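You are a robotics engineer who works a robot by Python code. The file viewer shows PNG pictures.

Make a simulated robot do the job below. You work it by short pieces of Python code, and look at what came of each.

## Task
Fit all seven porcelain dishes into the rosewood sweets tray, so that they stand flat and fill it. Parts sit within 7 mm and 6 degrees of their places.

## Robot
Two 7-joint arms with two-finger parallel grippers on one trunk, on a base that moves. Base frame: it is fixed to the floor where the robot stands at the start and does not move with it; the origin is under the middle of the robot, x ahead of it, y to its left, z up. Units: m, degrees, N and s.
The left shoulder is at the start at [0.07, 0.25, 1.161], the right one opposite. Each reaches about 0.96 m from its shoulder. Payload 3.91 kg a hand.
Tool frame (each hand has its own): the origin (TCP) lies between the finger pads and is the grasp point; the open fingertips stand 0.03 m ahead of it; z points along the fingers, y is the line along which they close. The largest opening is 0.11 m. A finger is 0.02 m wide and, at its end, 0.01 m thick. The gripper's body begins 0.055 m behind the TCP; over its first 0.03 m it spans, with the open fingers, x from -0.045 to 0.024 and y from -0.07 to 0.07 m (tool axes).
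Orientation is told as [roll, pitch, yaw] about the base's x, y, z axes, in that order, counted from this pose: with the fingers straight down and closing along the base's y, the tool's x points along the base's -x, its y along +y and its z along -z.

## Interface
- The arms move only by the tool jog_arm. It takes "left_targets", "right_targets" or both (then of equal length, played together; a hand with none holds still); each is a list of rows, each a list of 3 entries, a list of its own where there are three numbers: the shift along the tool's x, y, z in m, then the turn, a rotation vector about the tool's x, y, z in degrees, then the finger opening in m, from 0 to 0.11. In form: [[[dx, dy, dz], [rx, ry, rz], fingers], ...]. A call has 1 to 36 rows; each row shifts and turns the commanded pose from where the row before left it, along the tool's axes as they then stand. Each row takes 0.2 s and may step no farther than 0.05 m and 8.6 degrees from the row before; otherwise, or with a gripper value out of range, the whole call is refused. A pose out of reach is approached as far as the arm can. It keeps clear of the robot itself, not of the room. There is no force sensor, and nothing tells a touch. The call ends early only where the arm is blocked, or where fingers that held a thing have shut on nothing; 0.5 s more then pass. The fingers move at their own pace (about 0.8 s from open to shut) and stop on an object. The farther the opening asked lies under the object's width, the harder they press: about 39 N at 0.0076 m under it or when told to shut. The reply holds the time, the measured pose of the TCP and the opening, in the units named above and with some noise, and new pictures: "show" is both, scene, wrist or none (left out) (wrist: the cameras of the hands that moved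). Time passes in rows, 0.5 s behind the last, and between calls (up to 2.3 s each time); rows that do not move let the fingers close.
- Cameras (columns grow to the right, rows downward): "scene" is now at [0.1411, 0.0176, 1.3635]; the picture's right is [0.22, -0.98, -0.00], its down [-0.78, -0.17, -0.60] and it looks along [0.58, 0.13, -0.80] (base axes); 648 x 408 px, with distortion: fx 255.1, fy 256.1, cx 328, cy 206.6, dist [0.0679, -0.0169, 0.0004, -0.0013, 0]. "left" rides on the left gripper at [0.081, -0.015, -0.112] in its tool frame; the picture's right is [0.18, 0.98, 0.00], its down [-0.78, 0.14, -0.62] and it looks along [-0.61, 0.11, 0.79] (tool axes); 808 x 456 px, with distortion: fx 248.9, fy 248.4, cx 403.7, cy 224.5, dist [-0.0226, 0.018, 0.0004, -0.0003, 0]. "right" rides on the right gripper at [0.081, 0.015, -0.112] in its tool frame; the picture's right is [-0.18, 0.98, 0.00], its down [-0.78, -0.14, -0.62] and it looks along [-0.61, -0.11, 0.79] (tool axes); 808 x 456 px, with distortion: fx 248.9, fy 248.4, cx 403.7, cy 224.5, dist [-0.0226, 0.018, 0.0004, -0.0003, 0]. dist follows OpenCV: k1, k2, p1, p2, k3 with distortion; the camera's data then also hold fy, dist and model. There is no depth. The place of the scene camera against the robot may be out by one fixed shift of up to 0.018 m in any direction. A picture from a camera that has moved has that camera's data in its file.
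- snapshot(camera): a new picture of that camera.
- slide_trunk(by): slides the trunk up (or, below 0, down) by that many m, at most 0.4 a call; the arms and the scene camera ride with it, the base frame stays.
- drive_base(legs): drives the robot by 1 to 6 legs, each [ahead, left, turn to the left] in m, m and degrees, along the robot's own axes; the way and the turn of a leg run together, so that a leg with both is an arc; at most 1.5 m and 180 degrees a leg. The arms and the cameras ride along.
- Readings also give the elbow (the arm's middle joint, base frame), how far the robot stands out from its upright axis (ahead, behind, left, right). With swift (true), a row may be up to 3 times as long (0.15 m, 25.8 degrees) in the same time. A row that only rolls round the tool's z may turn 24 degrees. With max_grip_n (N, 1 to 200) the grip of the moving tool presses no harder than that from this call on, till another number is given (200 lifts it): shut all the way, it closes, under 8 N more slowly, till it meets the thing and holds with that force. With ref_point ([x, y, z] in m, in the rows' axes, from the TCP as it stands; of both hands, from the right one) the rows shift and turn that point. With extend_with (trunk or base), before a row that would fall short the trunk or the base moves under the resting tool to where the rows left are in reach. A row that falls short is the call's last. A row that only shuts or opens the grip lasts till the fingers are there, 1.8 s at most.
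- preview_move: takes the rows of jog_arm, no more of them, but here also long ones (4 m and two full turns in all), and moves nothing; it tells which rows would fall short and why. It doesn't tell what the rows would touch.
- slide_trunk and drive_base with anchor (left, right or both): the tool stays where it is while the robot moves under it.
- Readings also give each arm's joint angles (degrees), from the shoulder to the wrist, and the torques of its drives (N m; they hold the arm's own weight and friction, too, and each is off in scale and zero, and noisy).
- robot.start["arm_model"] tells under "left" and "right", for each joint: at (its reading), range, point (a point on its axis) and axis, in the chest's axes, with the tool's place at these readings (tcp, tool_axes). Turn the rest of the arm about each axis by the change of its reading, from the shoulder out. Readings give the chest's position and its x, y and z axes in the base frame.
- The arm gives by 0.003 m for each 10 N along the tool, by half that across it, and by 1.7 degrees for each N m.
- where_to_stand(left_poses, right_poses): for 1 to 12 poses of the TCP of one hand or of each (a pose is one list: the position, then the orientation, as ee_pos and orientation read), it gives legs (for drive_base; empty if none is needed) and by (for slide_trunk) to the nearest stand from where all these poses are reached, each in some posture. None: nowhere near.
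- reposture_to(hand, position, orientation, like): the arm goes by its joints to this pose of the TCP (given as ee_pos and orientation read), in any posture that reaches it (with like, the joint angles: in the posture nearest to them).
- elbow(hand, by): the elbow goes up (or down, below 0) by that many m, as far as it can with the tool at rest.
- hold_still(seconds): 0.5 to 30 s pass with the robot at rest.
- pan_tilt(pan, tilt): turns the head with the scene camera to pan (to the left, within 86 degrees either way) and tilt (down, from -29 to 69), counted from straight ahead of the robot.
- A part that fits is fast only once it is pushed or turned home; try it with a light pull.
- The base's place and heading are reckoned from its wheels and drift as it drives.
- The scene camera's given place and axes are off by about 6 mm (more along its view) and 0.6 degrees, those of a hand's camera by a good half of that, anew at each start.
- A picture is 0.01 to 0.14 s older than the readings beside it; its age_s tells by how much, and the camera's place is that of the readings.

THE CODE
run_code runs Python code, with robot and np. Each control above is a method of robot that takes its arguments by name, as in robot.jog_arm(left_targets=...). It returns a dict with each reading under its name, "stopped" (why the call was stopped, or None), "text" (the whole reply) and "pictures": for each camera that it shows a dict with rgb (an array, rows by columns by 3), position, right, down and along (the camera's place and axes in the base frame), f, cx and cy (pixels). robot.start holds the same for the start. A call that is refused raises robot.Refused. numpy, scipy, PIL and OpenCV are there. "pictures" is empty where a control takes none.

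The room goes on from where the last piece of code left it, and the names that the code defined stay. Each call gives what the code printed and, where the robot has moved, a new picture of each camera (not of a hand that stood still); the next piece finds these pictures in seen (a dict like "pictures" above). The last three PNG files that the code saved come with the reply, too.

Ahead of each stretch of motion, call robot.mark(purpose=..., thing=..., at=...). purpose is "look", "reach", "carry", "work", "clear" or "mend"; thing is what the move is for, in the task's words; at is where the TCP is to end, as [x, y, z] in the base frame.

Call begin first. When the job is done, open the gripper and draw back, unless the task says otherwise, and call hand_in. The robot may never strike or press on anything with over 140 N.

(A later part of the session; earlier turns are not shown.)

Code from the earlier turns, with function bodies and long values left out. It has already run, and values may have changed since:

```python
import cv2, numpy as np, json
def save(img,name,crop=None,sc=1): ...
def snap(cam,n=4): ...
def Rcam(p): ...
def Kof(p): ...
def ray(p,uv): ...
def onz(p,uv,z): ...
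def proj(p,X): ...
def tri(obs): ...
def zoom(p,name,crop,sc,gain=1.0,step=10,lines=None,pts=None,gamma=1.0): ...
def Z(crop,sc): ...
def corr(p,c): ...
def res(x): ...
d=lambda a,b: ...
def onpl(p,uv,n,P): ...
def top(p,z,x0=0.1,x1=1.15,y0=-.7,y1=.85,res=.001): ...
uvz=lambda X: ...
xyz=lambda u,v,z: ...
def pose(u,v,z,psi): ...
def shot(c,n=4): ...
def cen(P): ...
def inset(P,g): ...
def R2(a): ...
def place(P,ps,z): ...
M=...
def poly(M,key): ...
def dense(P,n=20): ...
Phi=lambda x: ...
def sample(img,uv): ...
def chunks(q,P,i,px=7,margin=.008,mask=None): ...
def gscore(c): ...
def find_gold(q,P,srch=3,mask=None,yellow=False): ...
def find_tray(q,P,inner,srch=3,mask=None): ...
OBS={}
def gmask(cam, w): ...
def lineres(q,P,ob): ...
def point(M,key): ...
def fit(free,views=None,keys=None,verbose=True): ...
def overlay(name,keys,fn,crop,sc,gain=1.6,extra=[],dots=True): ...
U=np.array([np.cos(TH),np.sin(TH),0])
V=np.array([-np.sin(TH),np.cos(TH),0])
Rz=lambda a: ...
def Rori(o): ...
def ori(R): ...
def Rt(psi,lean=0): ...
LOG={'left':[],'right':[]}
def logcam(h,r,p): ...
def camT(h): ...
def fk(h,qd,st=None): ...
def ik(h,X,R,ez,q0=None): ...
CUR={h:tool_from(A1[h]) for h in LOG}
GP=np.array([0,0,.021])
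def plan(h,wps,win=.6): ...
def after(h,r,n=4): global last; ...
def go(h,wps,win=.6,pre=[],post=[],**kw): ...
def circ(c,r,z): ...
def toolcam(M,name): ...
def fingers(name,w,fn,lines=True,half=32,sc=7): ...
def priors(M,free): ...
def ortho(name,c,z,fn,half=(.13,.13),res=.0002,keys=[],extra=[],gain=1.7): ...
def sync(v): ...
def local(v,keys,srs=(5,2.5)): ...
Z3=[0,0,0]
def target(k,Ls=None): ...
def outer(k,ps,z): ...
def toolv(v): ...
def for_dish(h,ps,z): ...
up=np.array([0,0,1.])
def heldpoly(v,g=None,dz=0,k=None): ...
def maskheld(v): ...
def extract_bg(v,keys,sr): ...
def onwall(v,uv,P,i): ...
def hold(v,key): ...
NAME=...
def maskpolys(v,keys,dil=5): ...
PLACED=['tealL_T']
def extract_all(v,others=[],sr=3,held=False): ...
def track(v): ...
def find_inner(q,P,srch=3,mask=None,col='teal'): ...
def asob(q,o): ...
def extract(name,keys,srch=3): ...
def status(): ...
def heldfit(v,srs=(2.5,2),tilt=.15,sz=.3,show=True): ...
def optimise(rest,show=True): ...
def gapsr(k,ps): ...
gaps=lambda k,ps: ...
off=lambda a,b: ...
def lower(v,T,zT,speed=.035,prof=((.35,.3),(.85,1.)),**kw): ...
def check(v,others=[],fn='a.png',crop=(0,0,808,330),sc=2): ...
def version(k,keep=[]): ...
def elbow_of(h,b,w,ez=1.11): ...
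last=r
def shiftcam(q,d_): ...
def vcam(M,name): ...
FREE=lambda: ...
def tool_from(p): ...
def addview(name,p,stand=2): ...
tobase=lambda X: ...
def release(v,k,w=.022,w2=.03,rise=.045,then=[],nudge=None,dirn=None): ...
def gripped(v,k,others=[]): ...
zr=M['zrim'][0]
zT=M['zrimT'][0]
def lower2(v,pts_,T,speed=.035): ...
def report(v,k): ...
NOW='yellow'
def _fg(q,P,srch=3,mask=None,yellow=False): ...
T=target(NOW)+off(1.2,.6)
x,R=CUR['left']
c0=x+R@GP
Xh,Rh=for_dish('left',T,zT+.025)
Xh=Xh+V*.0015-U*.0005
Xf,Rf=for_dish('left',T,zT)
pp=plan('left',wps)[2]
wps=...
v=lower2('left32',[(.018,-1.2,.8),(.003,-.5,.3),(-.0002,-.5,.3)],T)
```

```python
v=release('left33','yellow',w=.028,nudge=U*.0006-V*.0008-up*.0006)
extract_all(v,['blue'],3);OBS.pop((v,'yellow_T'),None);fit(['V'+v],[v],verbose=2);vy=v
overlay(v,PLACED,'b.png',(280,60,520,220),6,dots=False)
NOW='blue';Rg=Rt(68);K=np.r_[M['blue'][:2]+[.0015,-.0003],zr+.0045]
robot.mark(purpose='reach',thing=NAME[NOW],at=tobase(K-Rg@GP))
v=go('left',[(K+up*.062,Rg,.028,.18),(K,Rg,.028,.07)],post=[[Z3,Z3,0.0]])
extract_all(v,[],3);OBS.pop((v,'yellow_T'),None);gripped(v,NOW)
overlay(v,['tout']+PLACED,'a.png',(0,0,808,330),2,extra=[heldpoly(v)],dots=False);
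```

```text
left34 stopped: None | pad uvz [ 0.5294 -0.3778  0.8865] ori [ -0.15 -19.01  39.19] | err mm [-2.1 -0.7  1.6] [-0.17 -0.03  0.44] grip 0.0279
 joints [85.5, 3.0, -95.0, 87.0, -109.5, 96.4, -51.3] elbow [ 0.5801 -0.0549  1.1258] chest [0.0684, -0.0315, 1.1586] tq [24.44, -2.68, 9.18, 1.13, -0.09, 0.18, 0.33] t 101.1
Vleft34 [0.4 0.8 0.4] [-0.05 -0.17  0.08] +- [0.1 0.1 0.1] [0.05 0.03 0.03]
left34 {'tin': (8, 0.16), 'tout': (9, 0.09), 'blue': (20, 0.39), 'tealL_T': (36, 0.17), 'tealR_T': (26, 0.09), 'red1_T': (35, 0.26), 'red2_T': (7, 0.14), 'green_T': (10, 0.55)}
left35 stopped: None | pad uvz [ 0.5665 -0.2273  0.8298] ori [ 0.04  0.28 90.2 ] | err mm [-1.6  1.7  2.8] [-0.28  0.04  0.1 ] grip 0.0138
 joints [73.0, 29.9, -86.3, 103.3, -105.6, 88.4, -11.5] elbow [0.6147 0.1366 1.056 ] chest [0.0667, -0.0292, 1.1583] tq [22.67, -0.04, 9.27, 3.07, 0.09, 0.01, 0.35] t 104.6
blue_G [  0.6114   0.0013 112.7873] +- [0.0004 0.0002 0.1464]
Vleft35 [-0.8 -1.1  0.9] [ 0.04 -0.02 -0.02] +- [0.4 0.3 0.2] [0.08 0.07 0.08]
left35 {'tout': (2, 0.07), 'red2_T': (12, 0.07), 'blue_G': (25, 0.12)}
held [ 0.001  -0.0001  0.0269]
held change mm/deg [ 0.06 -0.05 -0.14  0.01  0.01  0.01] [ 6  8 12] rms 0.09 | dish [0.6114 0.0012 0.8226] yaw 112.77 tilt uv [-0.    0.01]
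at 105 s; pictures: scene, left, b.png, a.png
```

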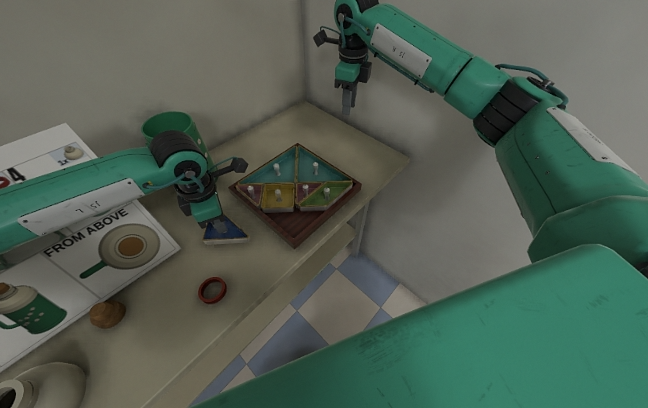

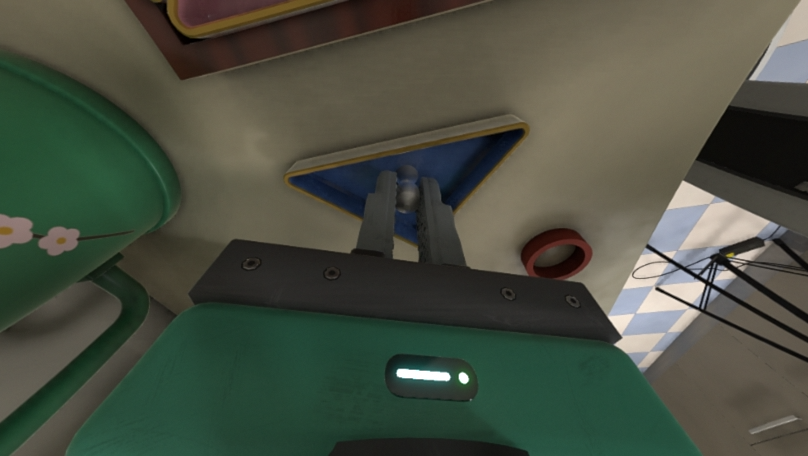

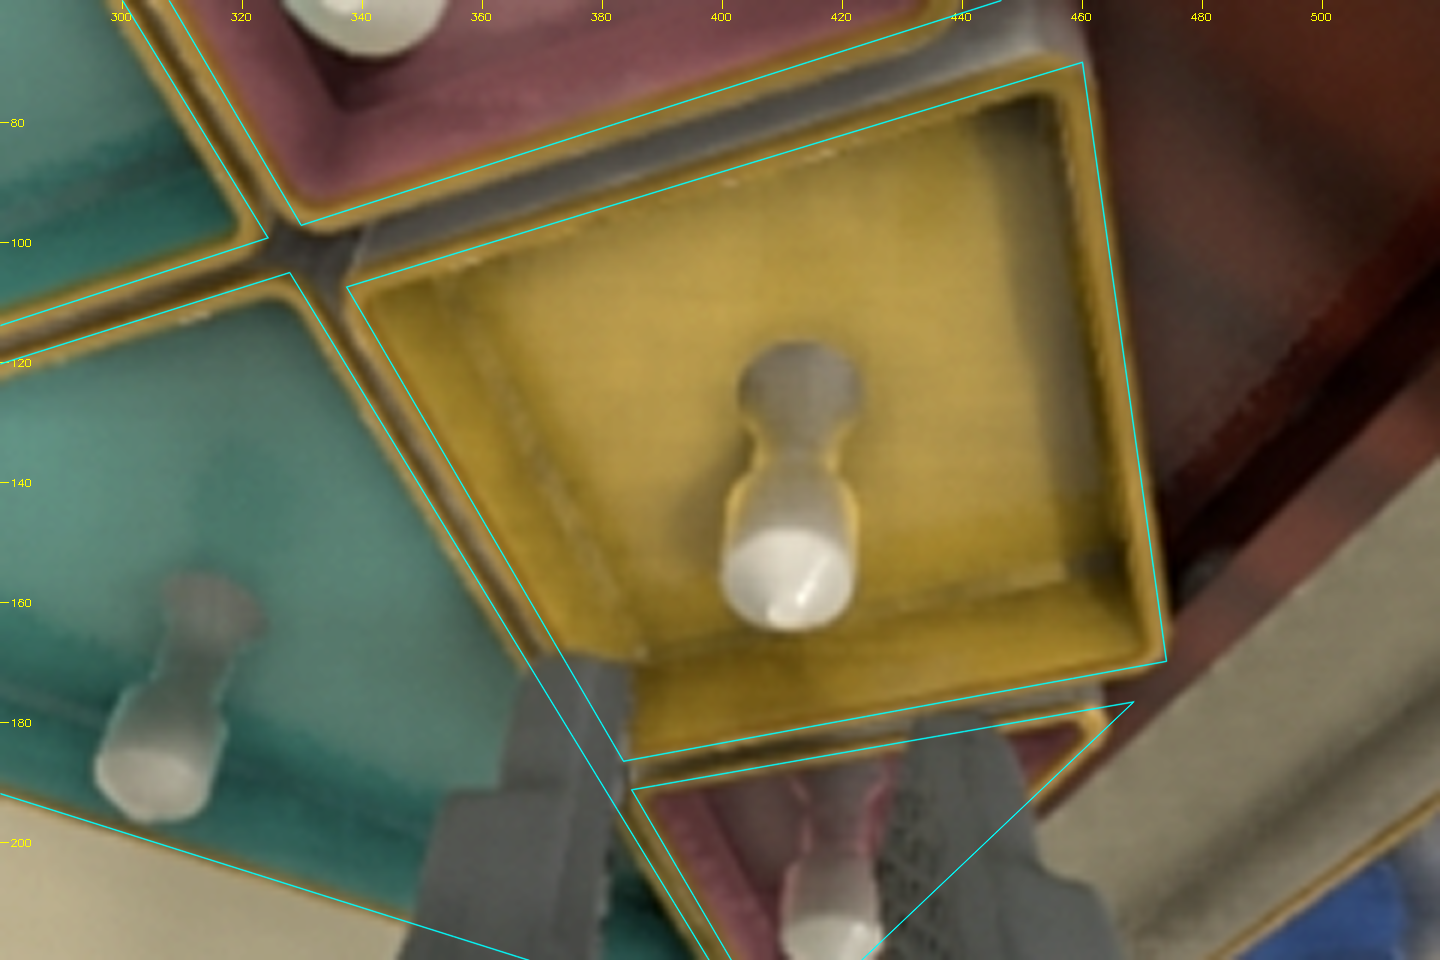

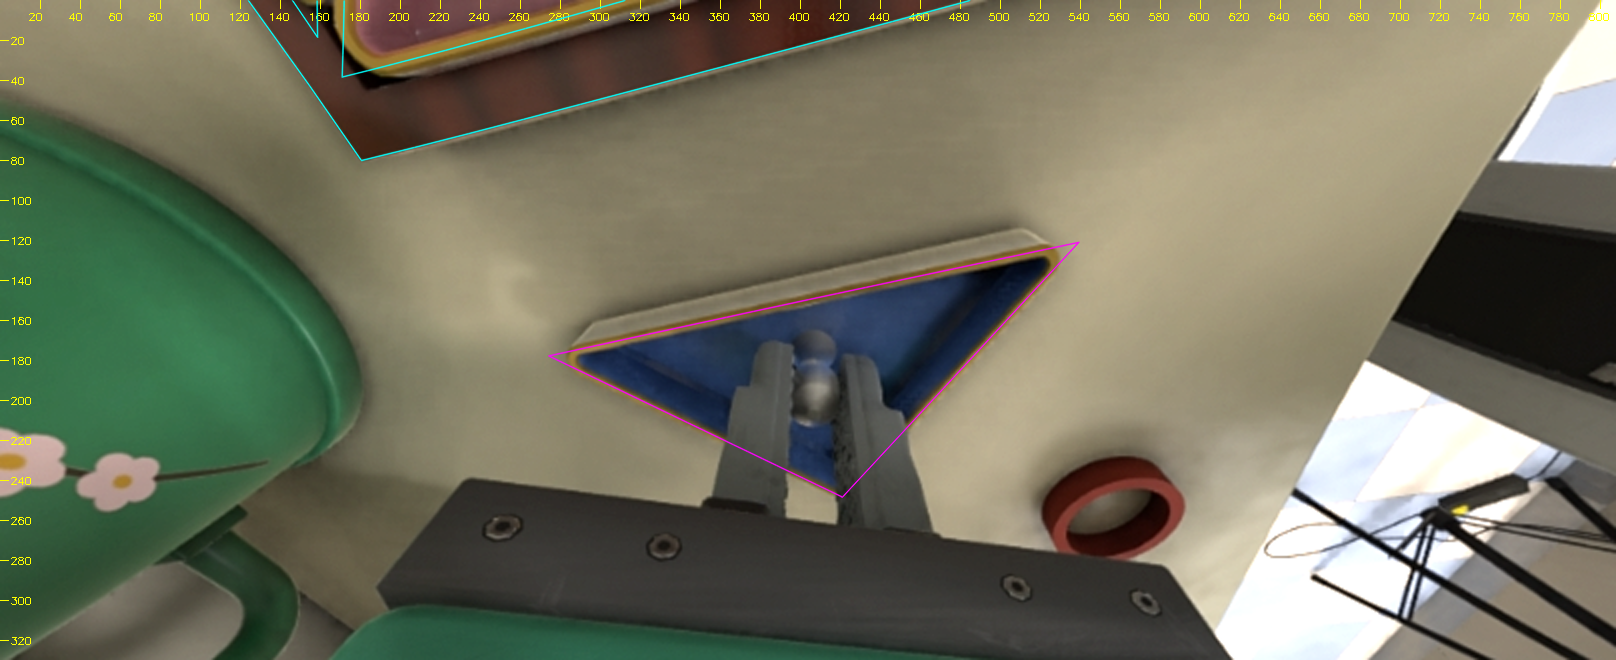

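```python
M['yellow_T']=M['yellow_T']+off(.3,-.4)
T=optimise(['blue'])['blue'];x,R=CUR['left'];c0=x+R@GP
Xh,Rh=for_dish('left',T,zT+.0245);Xh=Xh+[.0015,-.0005,0]
Xf,Rf=for_dish('left',T,zT)
robot.mark(purpose='carry',thing=NAME[NOW],at=tobase(Xf-Rf@GP))
v=go('left',[(c0+up*.010,R,0,.045),(c0+up*.056,R,0,.1),(Xh+up*.016,Rh,0,.16),(Xh,Rh,0,.06)])
def check(v,others=[],fn='a.png',crop=(0,0,808,330),sc=2):
    heldfit(v,show=False);extract_all(v,others,3,held=True);OBS.pop((v,'yellow_T'),None);fit(['V'+v],[v],verbose=2)
    ps=report(v,NOW);print(gaps(NOW,ps),track(v))
    overlay(v,['tin','tout']+PLACED,fn,crop,sc,extra=[heldpoly(v)],dots=False);return ps
if v: ps=check(v)
```

```text
plan blue [ 0.3 -0.3] {'near': 1.9, 'left': 1.9, 'green_T': 3.0, 'yellow_T': 1.8}
left36 stopped: None | pad uvz [ 0.4504 -0.3568  0.8704] ori [ -0.06   0.43 134.28] | err mm [-1.5  0.9  2.5] [-0.03 -0.15 -0.09] grip 0.0138
 joints [74.1, 7.6, -83.6, 96.3, -106.0, 95.5, 46.5] elbow [ 0.5842 -0.0137  1.0528] chest [0.0679, -0.0289, 1.1592] tq [23.34, -2.68, 9.8, 3.31, 0.02, -0.11, 0.44] t 107.5
Vleft36 [-0.6 -0.6 -1. ] [ 0.04 -0.16 -0.01] +- [0.2 0.2 0.2] [0.07 0.07 0.04]
left36 {'tout': (11, 0.12), 'red1_T': (23, 0.25), 'red2_T': (23, 0.35), 'green_T': (26, 0.26)}
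held change mm/deg [ 0.14 -0.05 -0.1   0.01  0.    0.18] [ 6  7 12] rms 0.12 | dish [ 0.554  -0.1617  0.865 ] yaw 156.59 tilt uv [-0.25  0.05]
off target uv mm [ 2.  -0.5  0. ] deg -0.35 z-zrimT 0.0273
{'near': 3.2, 'left': 1.9, 'green_T': 1.8, 'yellow_T': 0.0} [-0.   1.   2.8]
at 108 s; pictures: scene, left, a.png
```

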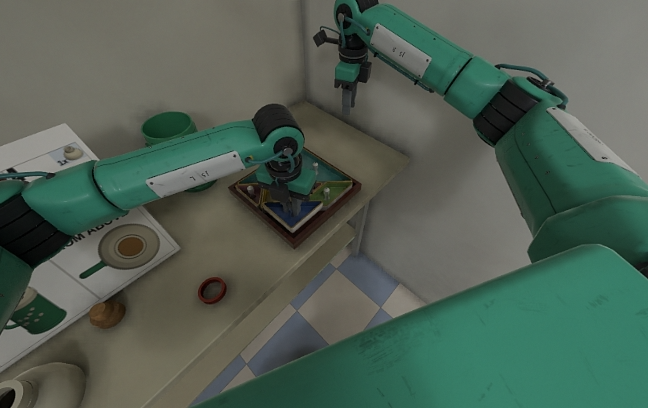

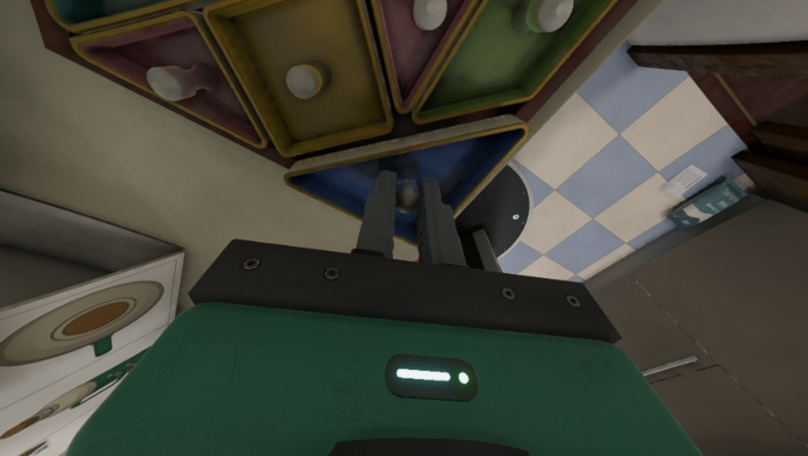

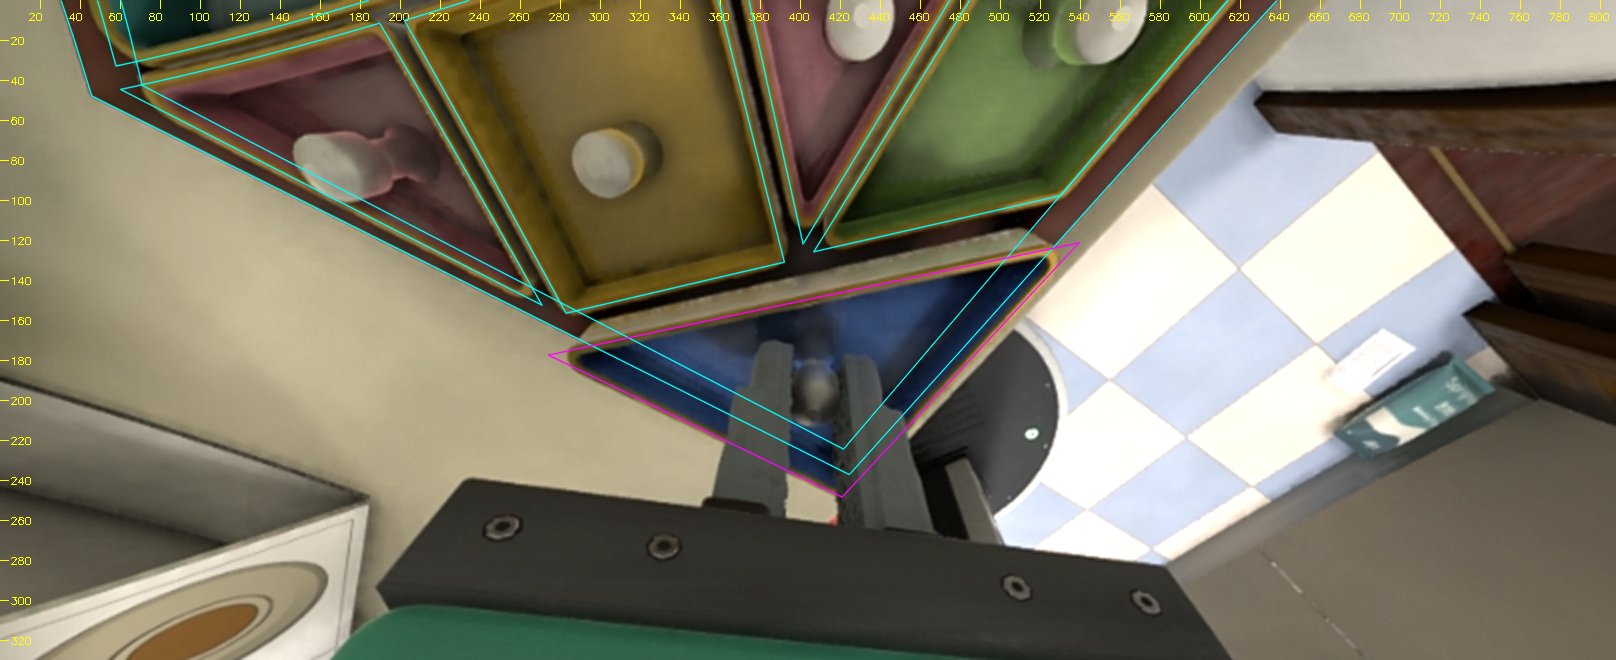

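```python
v=lower2('left36',[(.0258,-.1,.1),(.0215,-.1,.1),(.003,0,0),(-.0004,0,0)],T,speed=.03)
ps=check(v,crop=(220,20,620,280),sc=4)
```

```text
left37 stopped: None | pad uvz [ 0.4485 -0.3588  0.844 ] ori [  0.06   0.41 134.72] | err mm [-0.9 -1.2  3.8] [-0.1  -0.05 -0.01] grip 0.0138
 joints [71.5, 7.3, -84.6, 95.2, -108.6, 94.2, 46.3] elbow [ 0.5782 -0.0144  1.0337] chest [0.0675, -0.0286, 1.1596] tq [20.44, -4.08, 7.7, 3.22, 0.19, -0.41, 0.36] t 109.3
Vleft37 [-0.6  0.2 -0.1] [-0.02 -0.17 -0.12] +- [0.1 0.2 0.2] [0.07 0.05 0.03]
left37 {'tout': (14, 0.11), 'red1_T': (22, 0.25), 'red2_T': (20, 0.07), 'green_T': (24, 0.14)}
held change mm/deg [ 0.12  0.   -0.07  0.    0.02  0.16] [ 6  8 12] rms 0.12 | dish [ 0.5519 -0.1635  0.8384] yaw 157.13 tilt uv [-0.17 -0.  ]
off target uv mm [-0.7 -1.4  0. ] deg 0.19 z-zrimT 0.0008
{'near': 0.9, 'left': 2.8, 'green_T': 2.8, 'yellow_T': 1.9} [-0.4 -0.3  4. ]
at 109 s; pictures: scene, left, a.png
```

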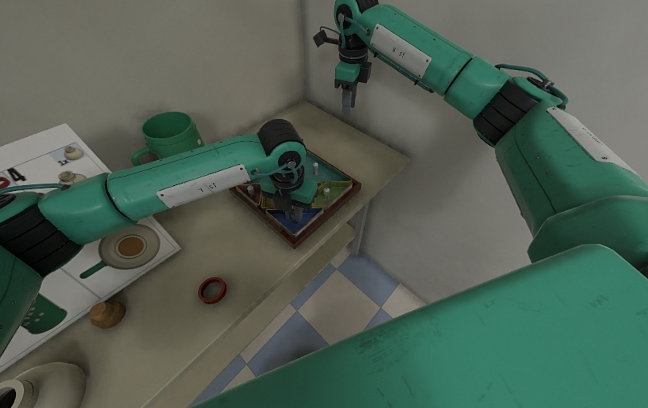

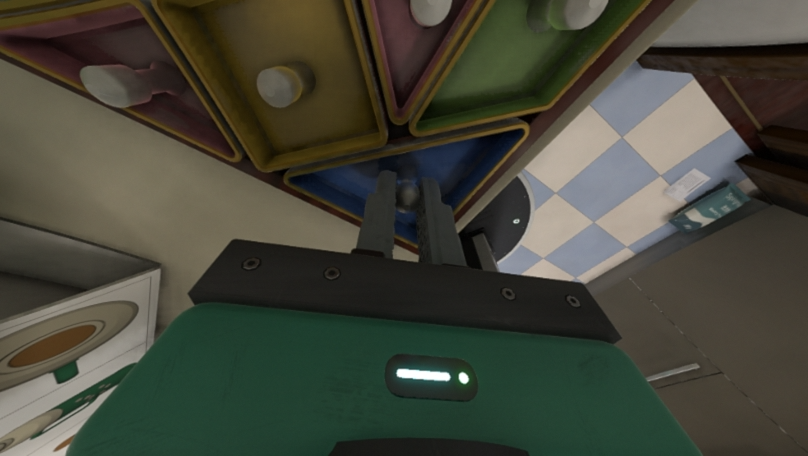

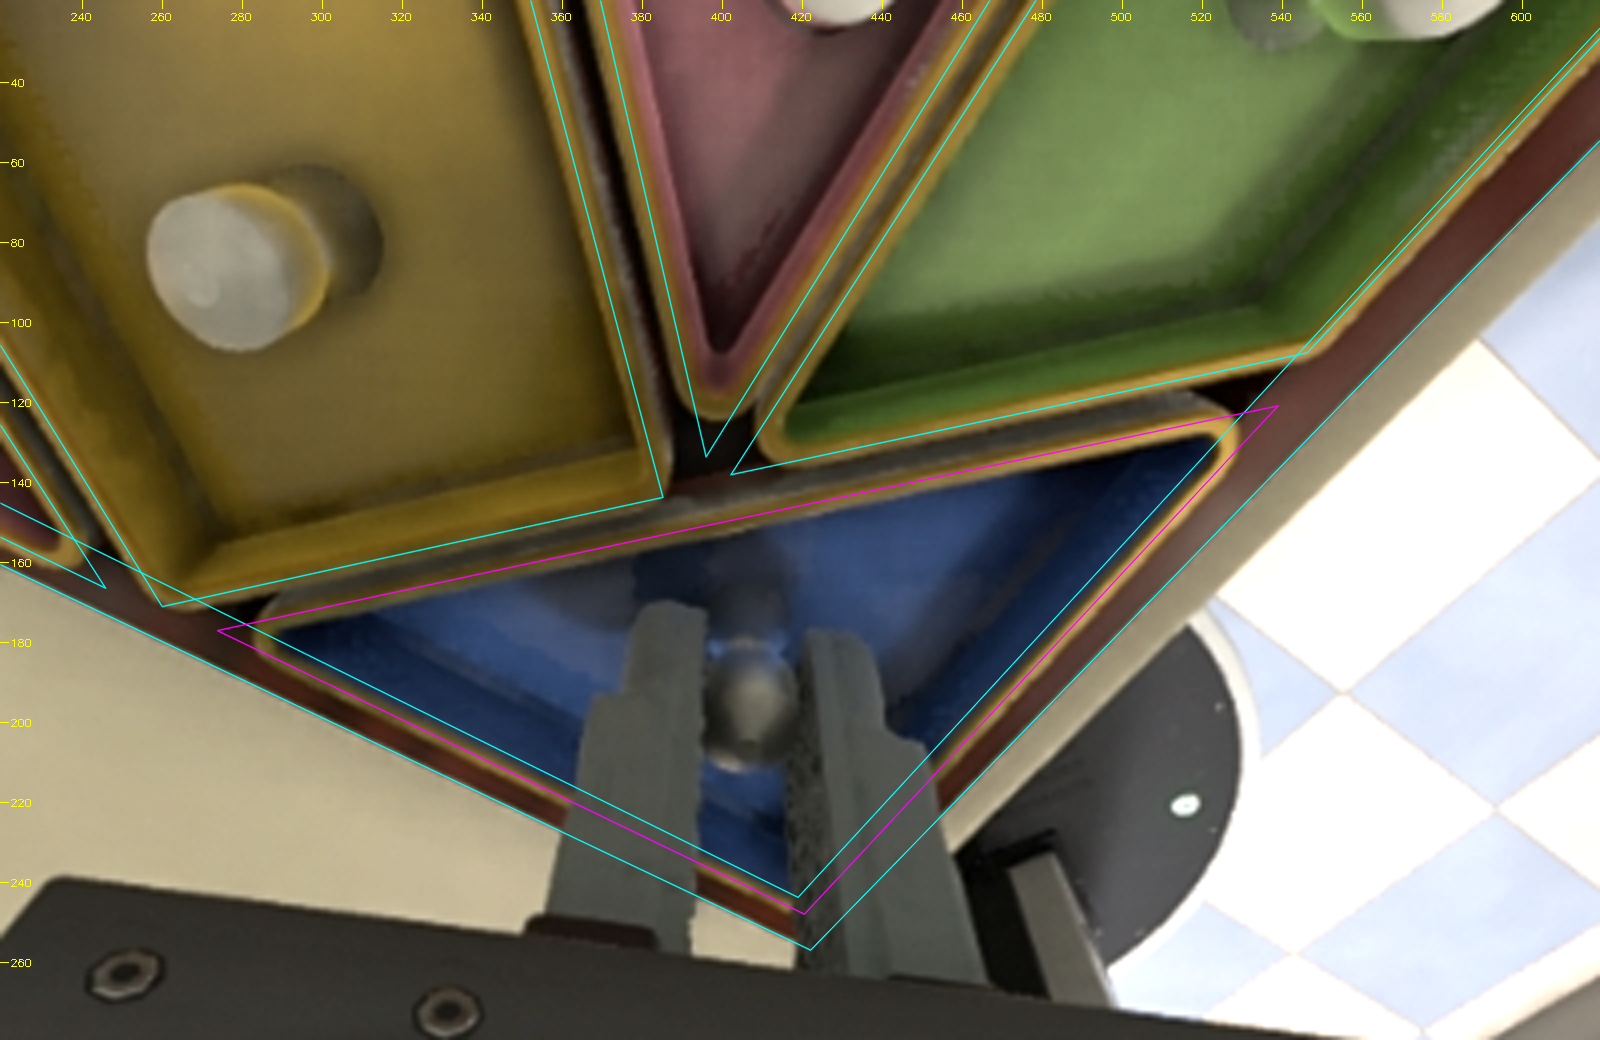

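```python
Rn=CUR['left'][1]
v=release('left37','blue',w=.025,rise=.055,nudge=up*.001,then=[(xyz(.45,-.22,1.02),Rn,.07,.2)])
v2=after('right',last);LOG['right'].pop()
extract_all(v2,[],3);OBS.pop((v2,'yellow_T'),None);fit(['V'+v2],[v2],verbose=2)
status()
overlay(v2,['tout']+PLACED,'a.png',(0,0,340,260),4,dots=False)
scF=shot('scene',6);addview('sceneF',scF);M['VsceneF']=M['Vscene1'].copy()
zoom(scF,'b.png',(215,130,375,255),9,1.7)
```

```text
left38 stopped: None | pad uvz [ 0.4494 -0.2185  1.0212] ori [  0.01   0.23 134.74] | err mm [-1.1  1.2  1.2] [0.06 0.05 0.02] grip 0.07
 joints [92.2, 25.5, -79.9, 119.7, -83.3, 98.4, 54.9] elbow [0.627  0.1    1.1765] chest [0.0674, -0.0301, 1.1588] tq [20.4, -1.94, 8.59, -0.7, -0.02, 0.02, 0.35] t 112.7
right39 stopped: None | pad uvz [ 0.5425 -0.6649  0.9501] ori [   0.21   -0.14 -137.64] | err mm [ 0.2  0.3 -1.3] [ 0.02 -0.01 -0.03] grip 0.0294
 joints [76.3, 37.2, -63.9, 71.1, -106.8, 102.6, -18.3] elbow [ 0.1654 -0.657   1.0885] chest [0.0674, -0.0301, 1.1588] tq [37.45, 2.62, 5.81, 2.49, -0.03, 0.05, -0.04] t 112.7
Vright39 [-1.2  0.7 -0.7] [-0.03  0.13  0.01] +- [0.2 0.4 0.3] [0.06 0.04 0.04]
right39 {'tealL_T': (36, 0.22), 'tealR_T': (24, 0.07), 'red1_T': (24, 0.16), 'green_T': (35, 0.2), 'blue_T': (36, 0.19)}
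tealL_T off uv mm [-0.2  0.3] deg 0.13 {'right': 1.7, 'tealR_T': 0.8, 'red1_T': 1.1, 'green_T': 0.7, 'yellow_T': 4.1}
tealR_T off uv mm [-1.4 -0.5] deg 0.04 {'far': 2.9, 'tealL_T': 0.8, 'red1_T': 1.2, 'red2_T': 0.8, 'yellow_T': 1.5}
red1_T off uv mm [ 0.3 -0.6] deg 0.0 {'tealL_T': 1.1, 'tealR_T': 1.2, 'green_T': 1.1, 'yellow_T': 4.1}
red2_T off uv mm [2.6 1.5] deg -0.08 {'far': 6.3, 'left': 0.1, 'tealR_T': 0.8, 'yellow_T': 3.3}
green_T off uv mm [ 1.4 -0.4] deg 0.02 {'near': 3.0, 'tealL_T': 0.7, 'red1_T': 1.1, 'blue_T': 2.8}
yellow_T off uv mm [1.3 1.2] deg 0.12 {'left': 2.6, 'tealL_T': 4.1, 'tealR_T': 1.5, 'red1_T': 4.1, 'red2_T': 3.3, 'blue_T': 1.9}
blue_T off uv mm [-0.7 -1.4] deg 0.19 {'near': 0.9, 'left': 2.8, 'green_T': 2.8, 'yellow_T': 1.9}
at 113 s; pictures: scene, left, a.png, b.png
```

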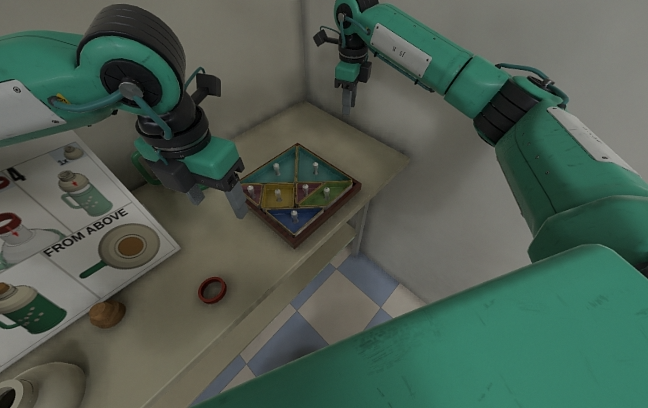

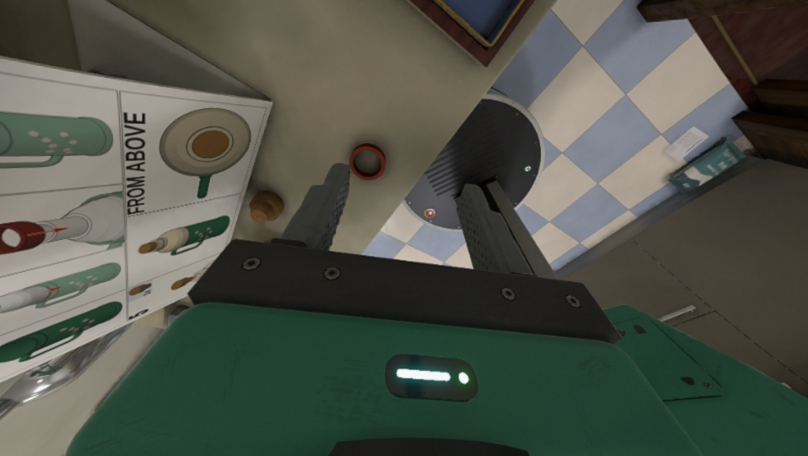

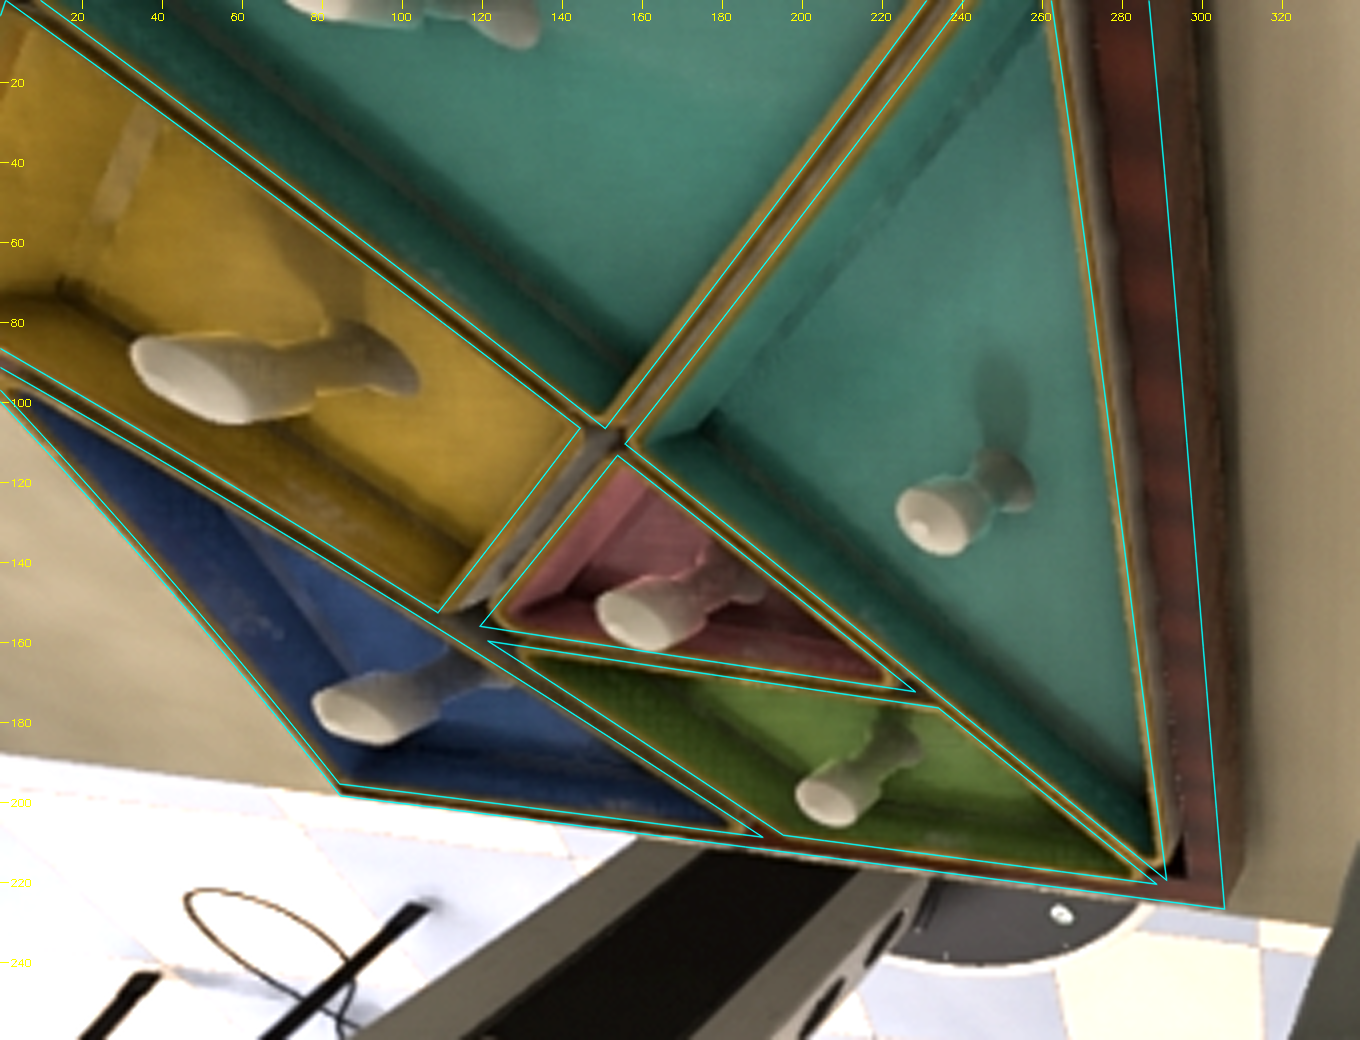

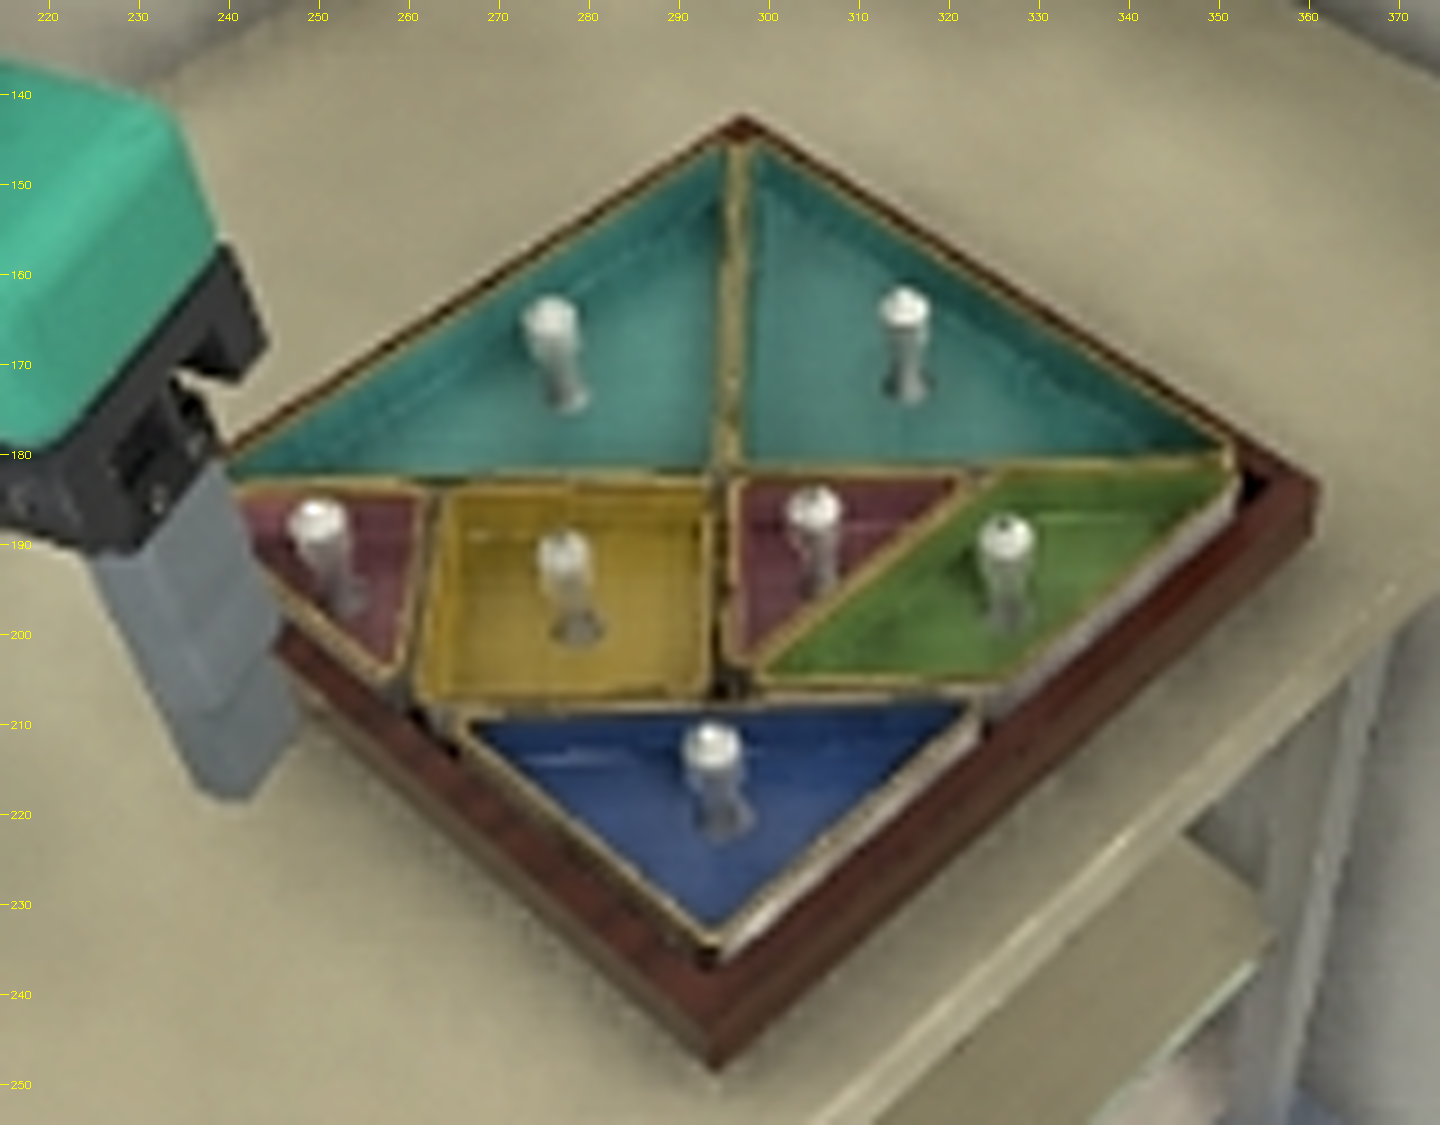

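Request:
hand_in()

```text
Handed in.
```

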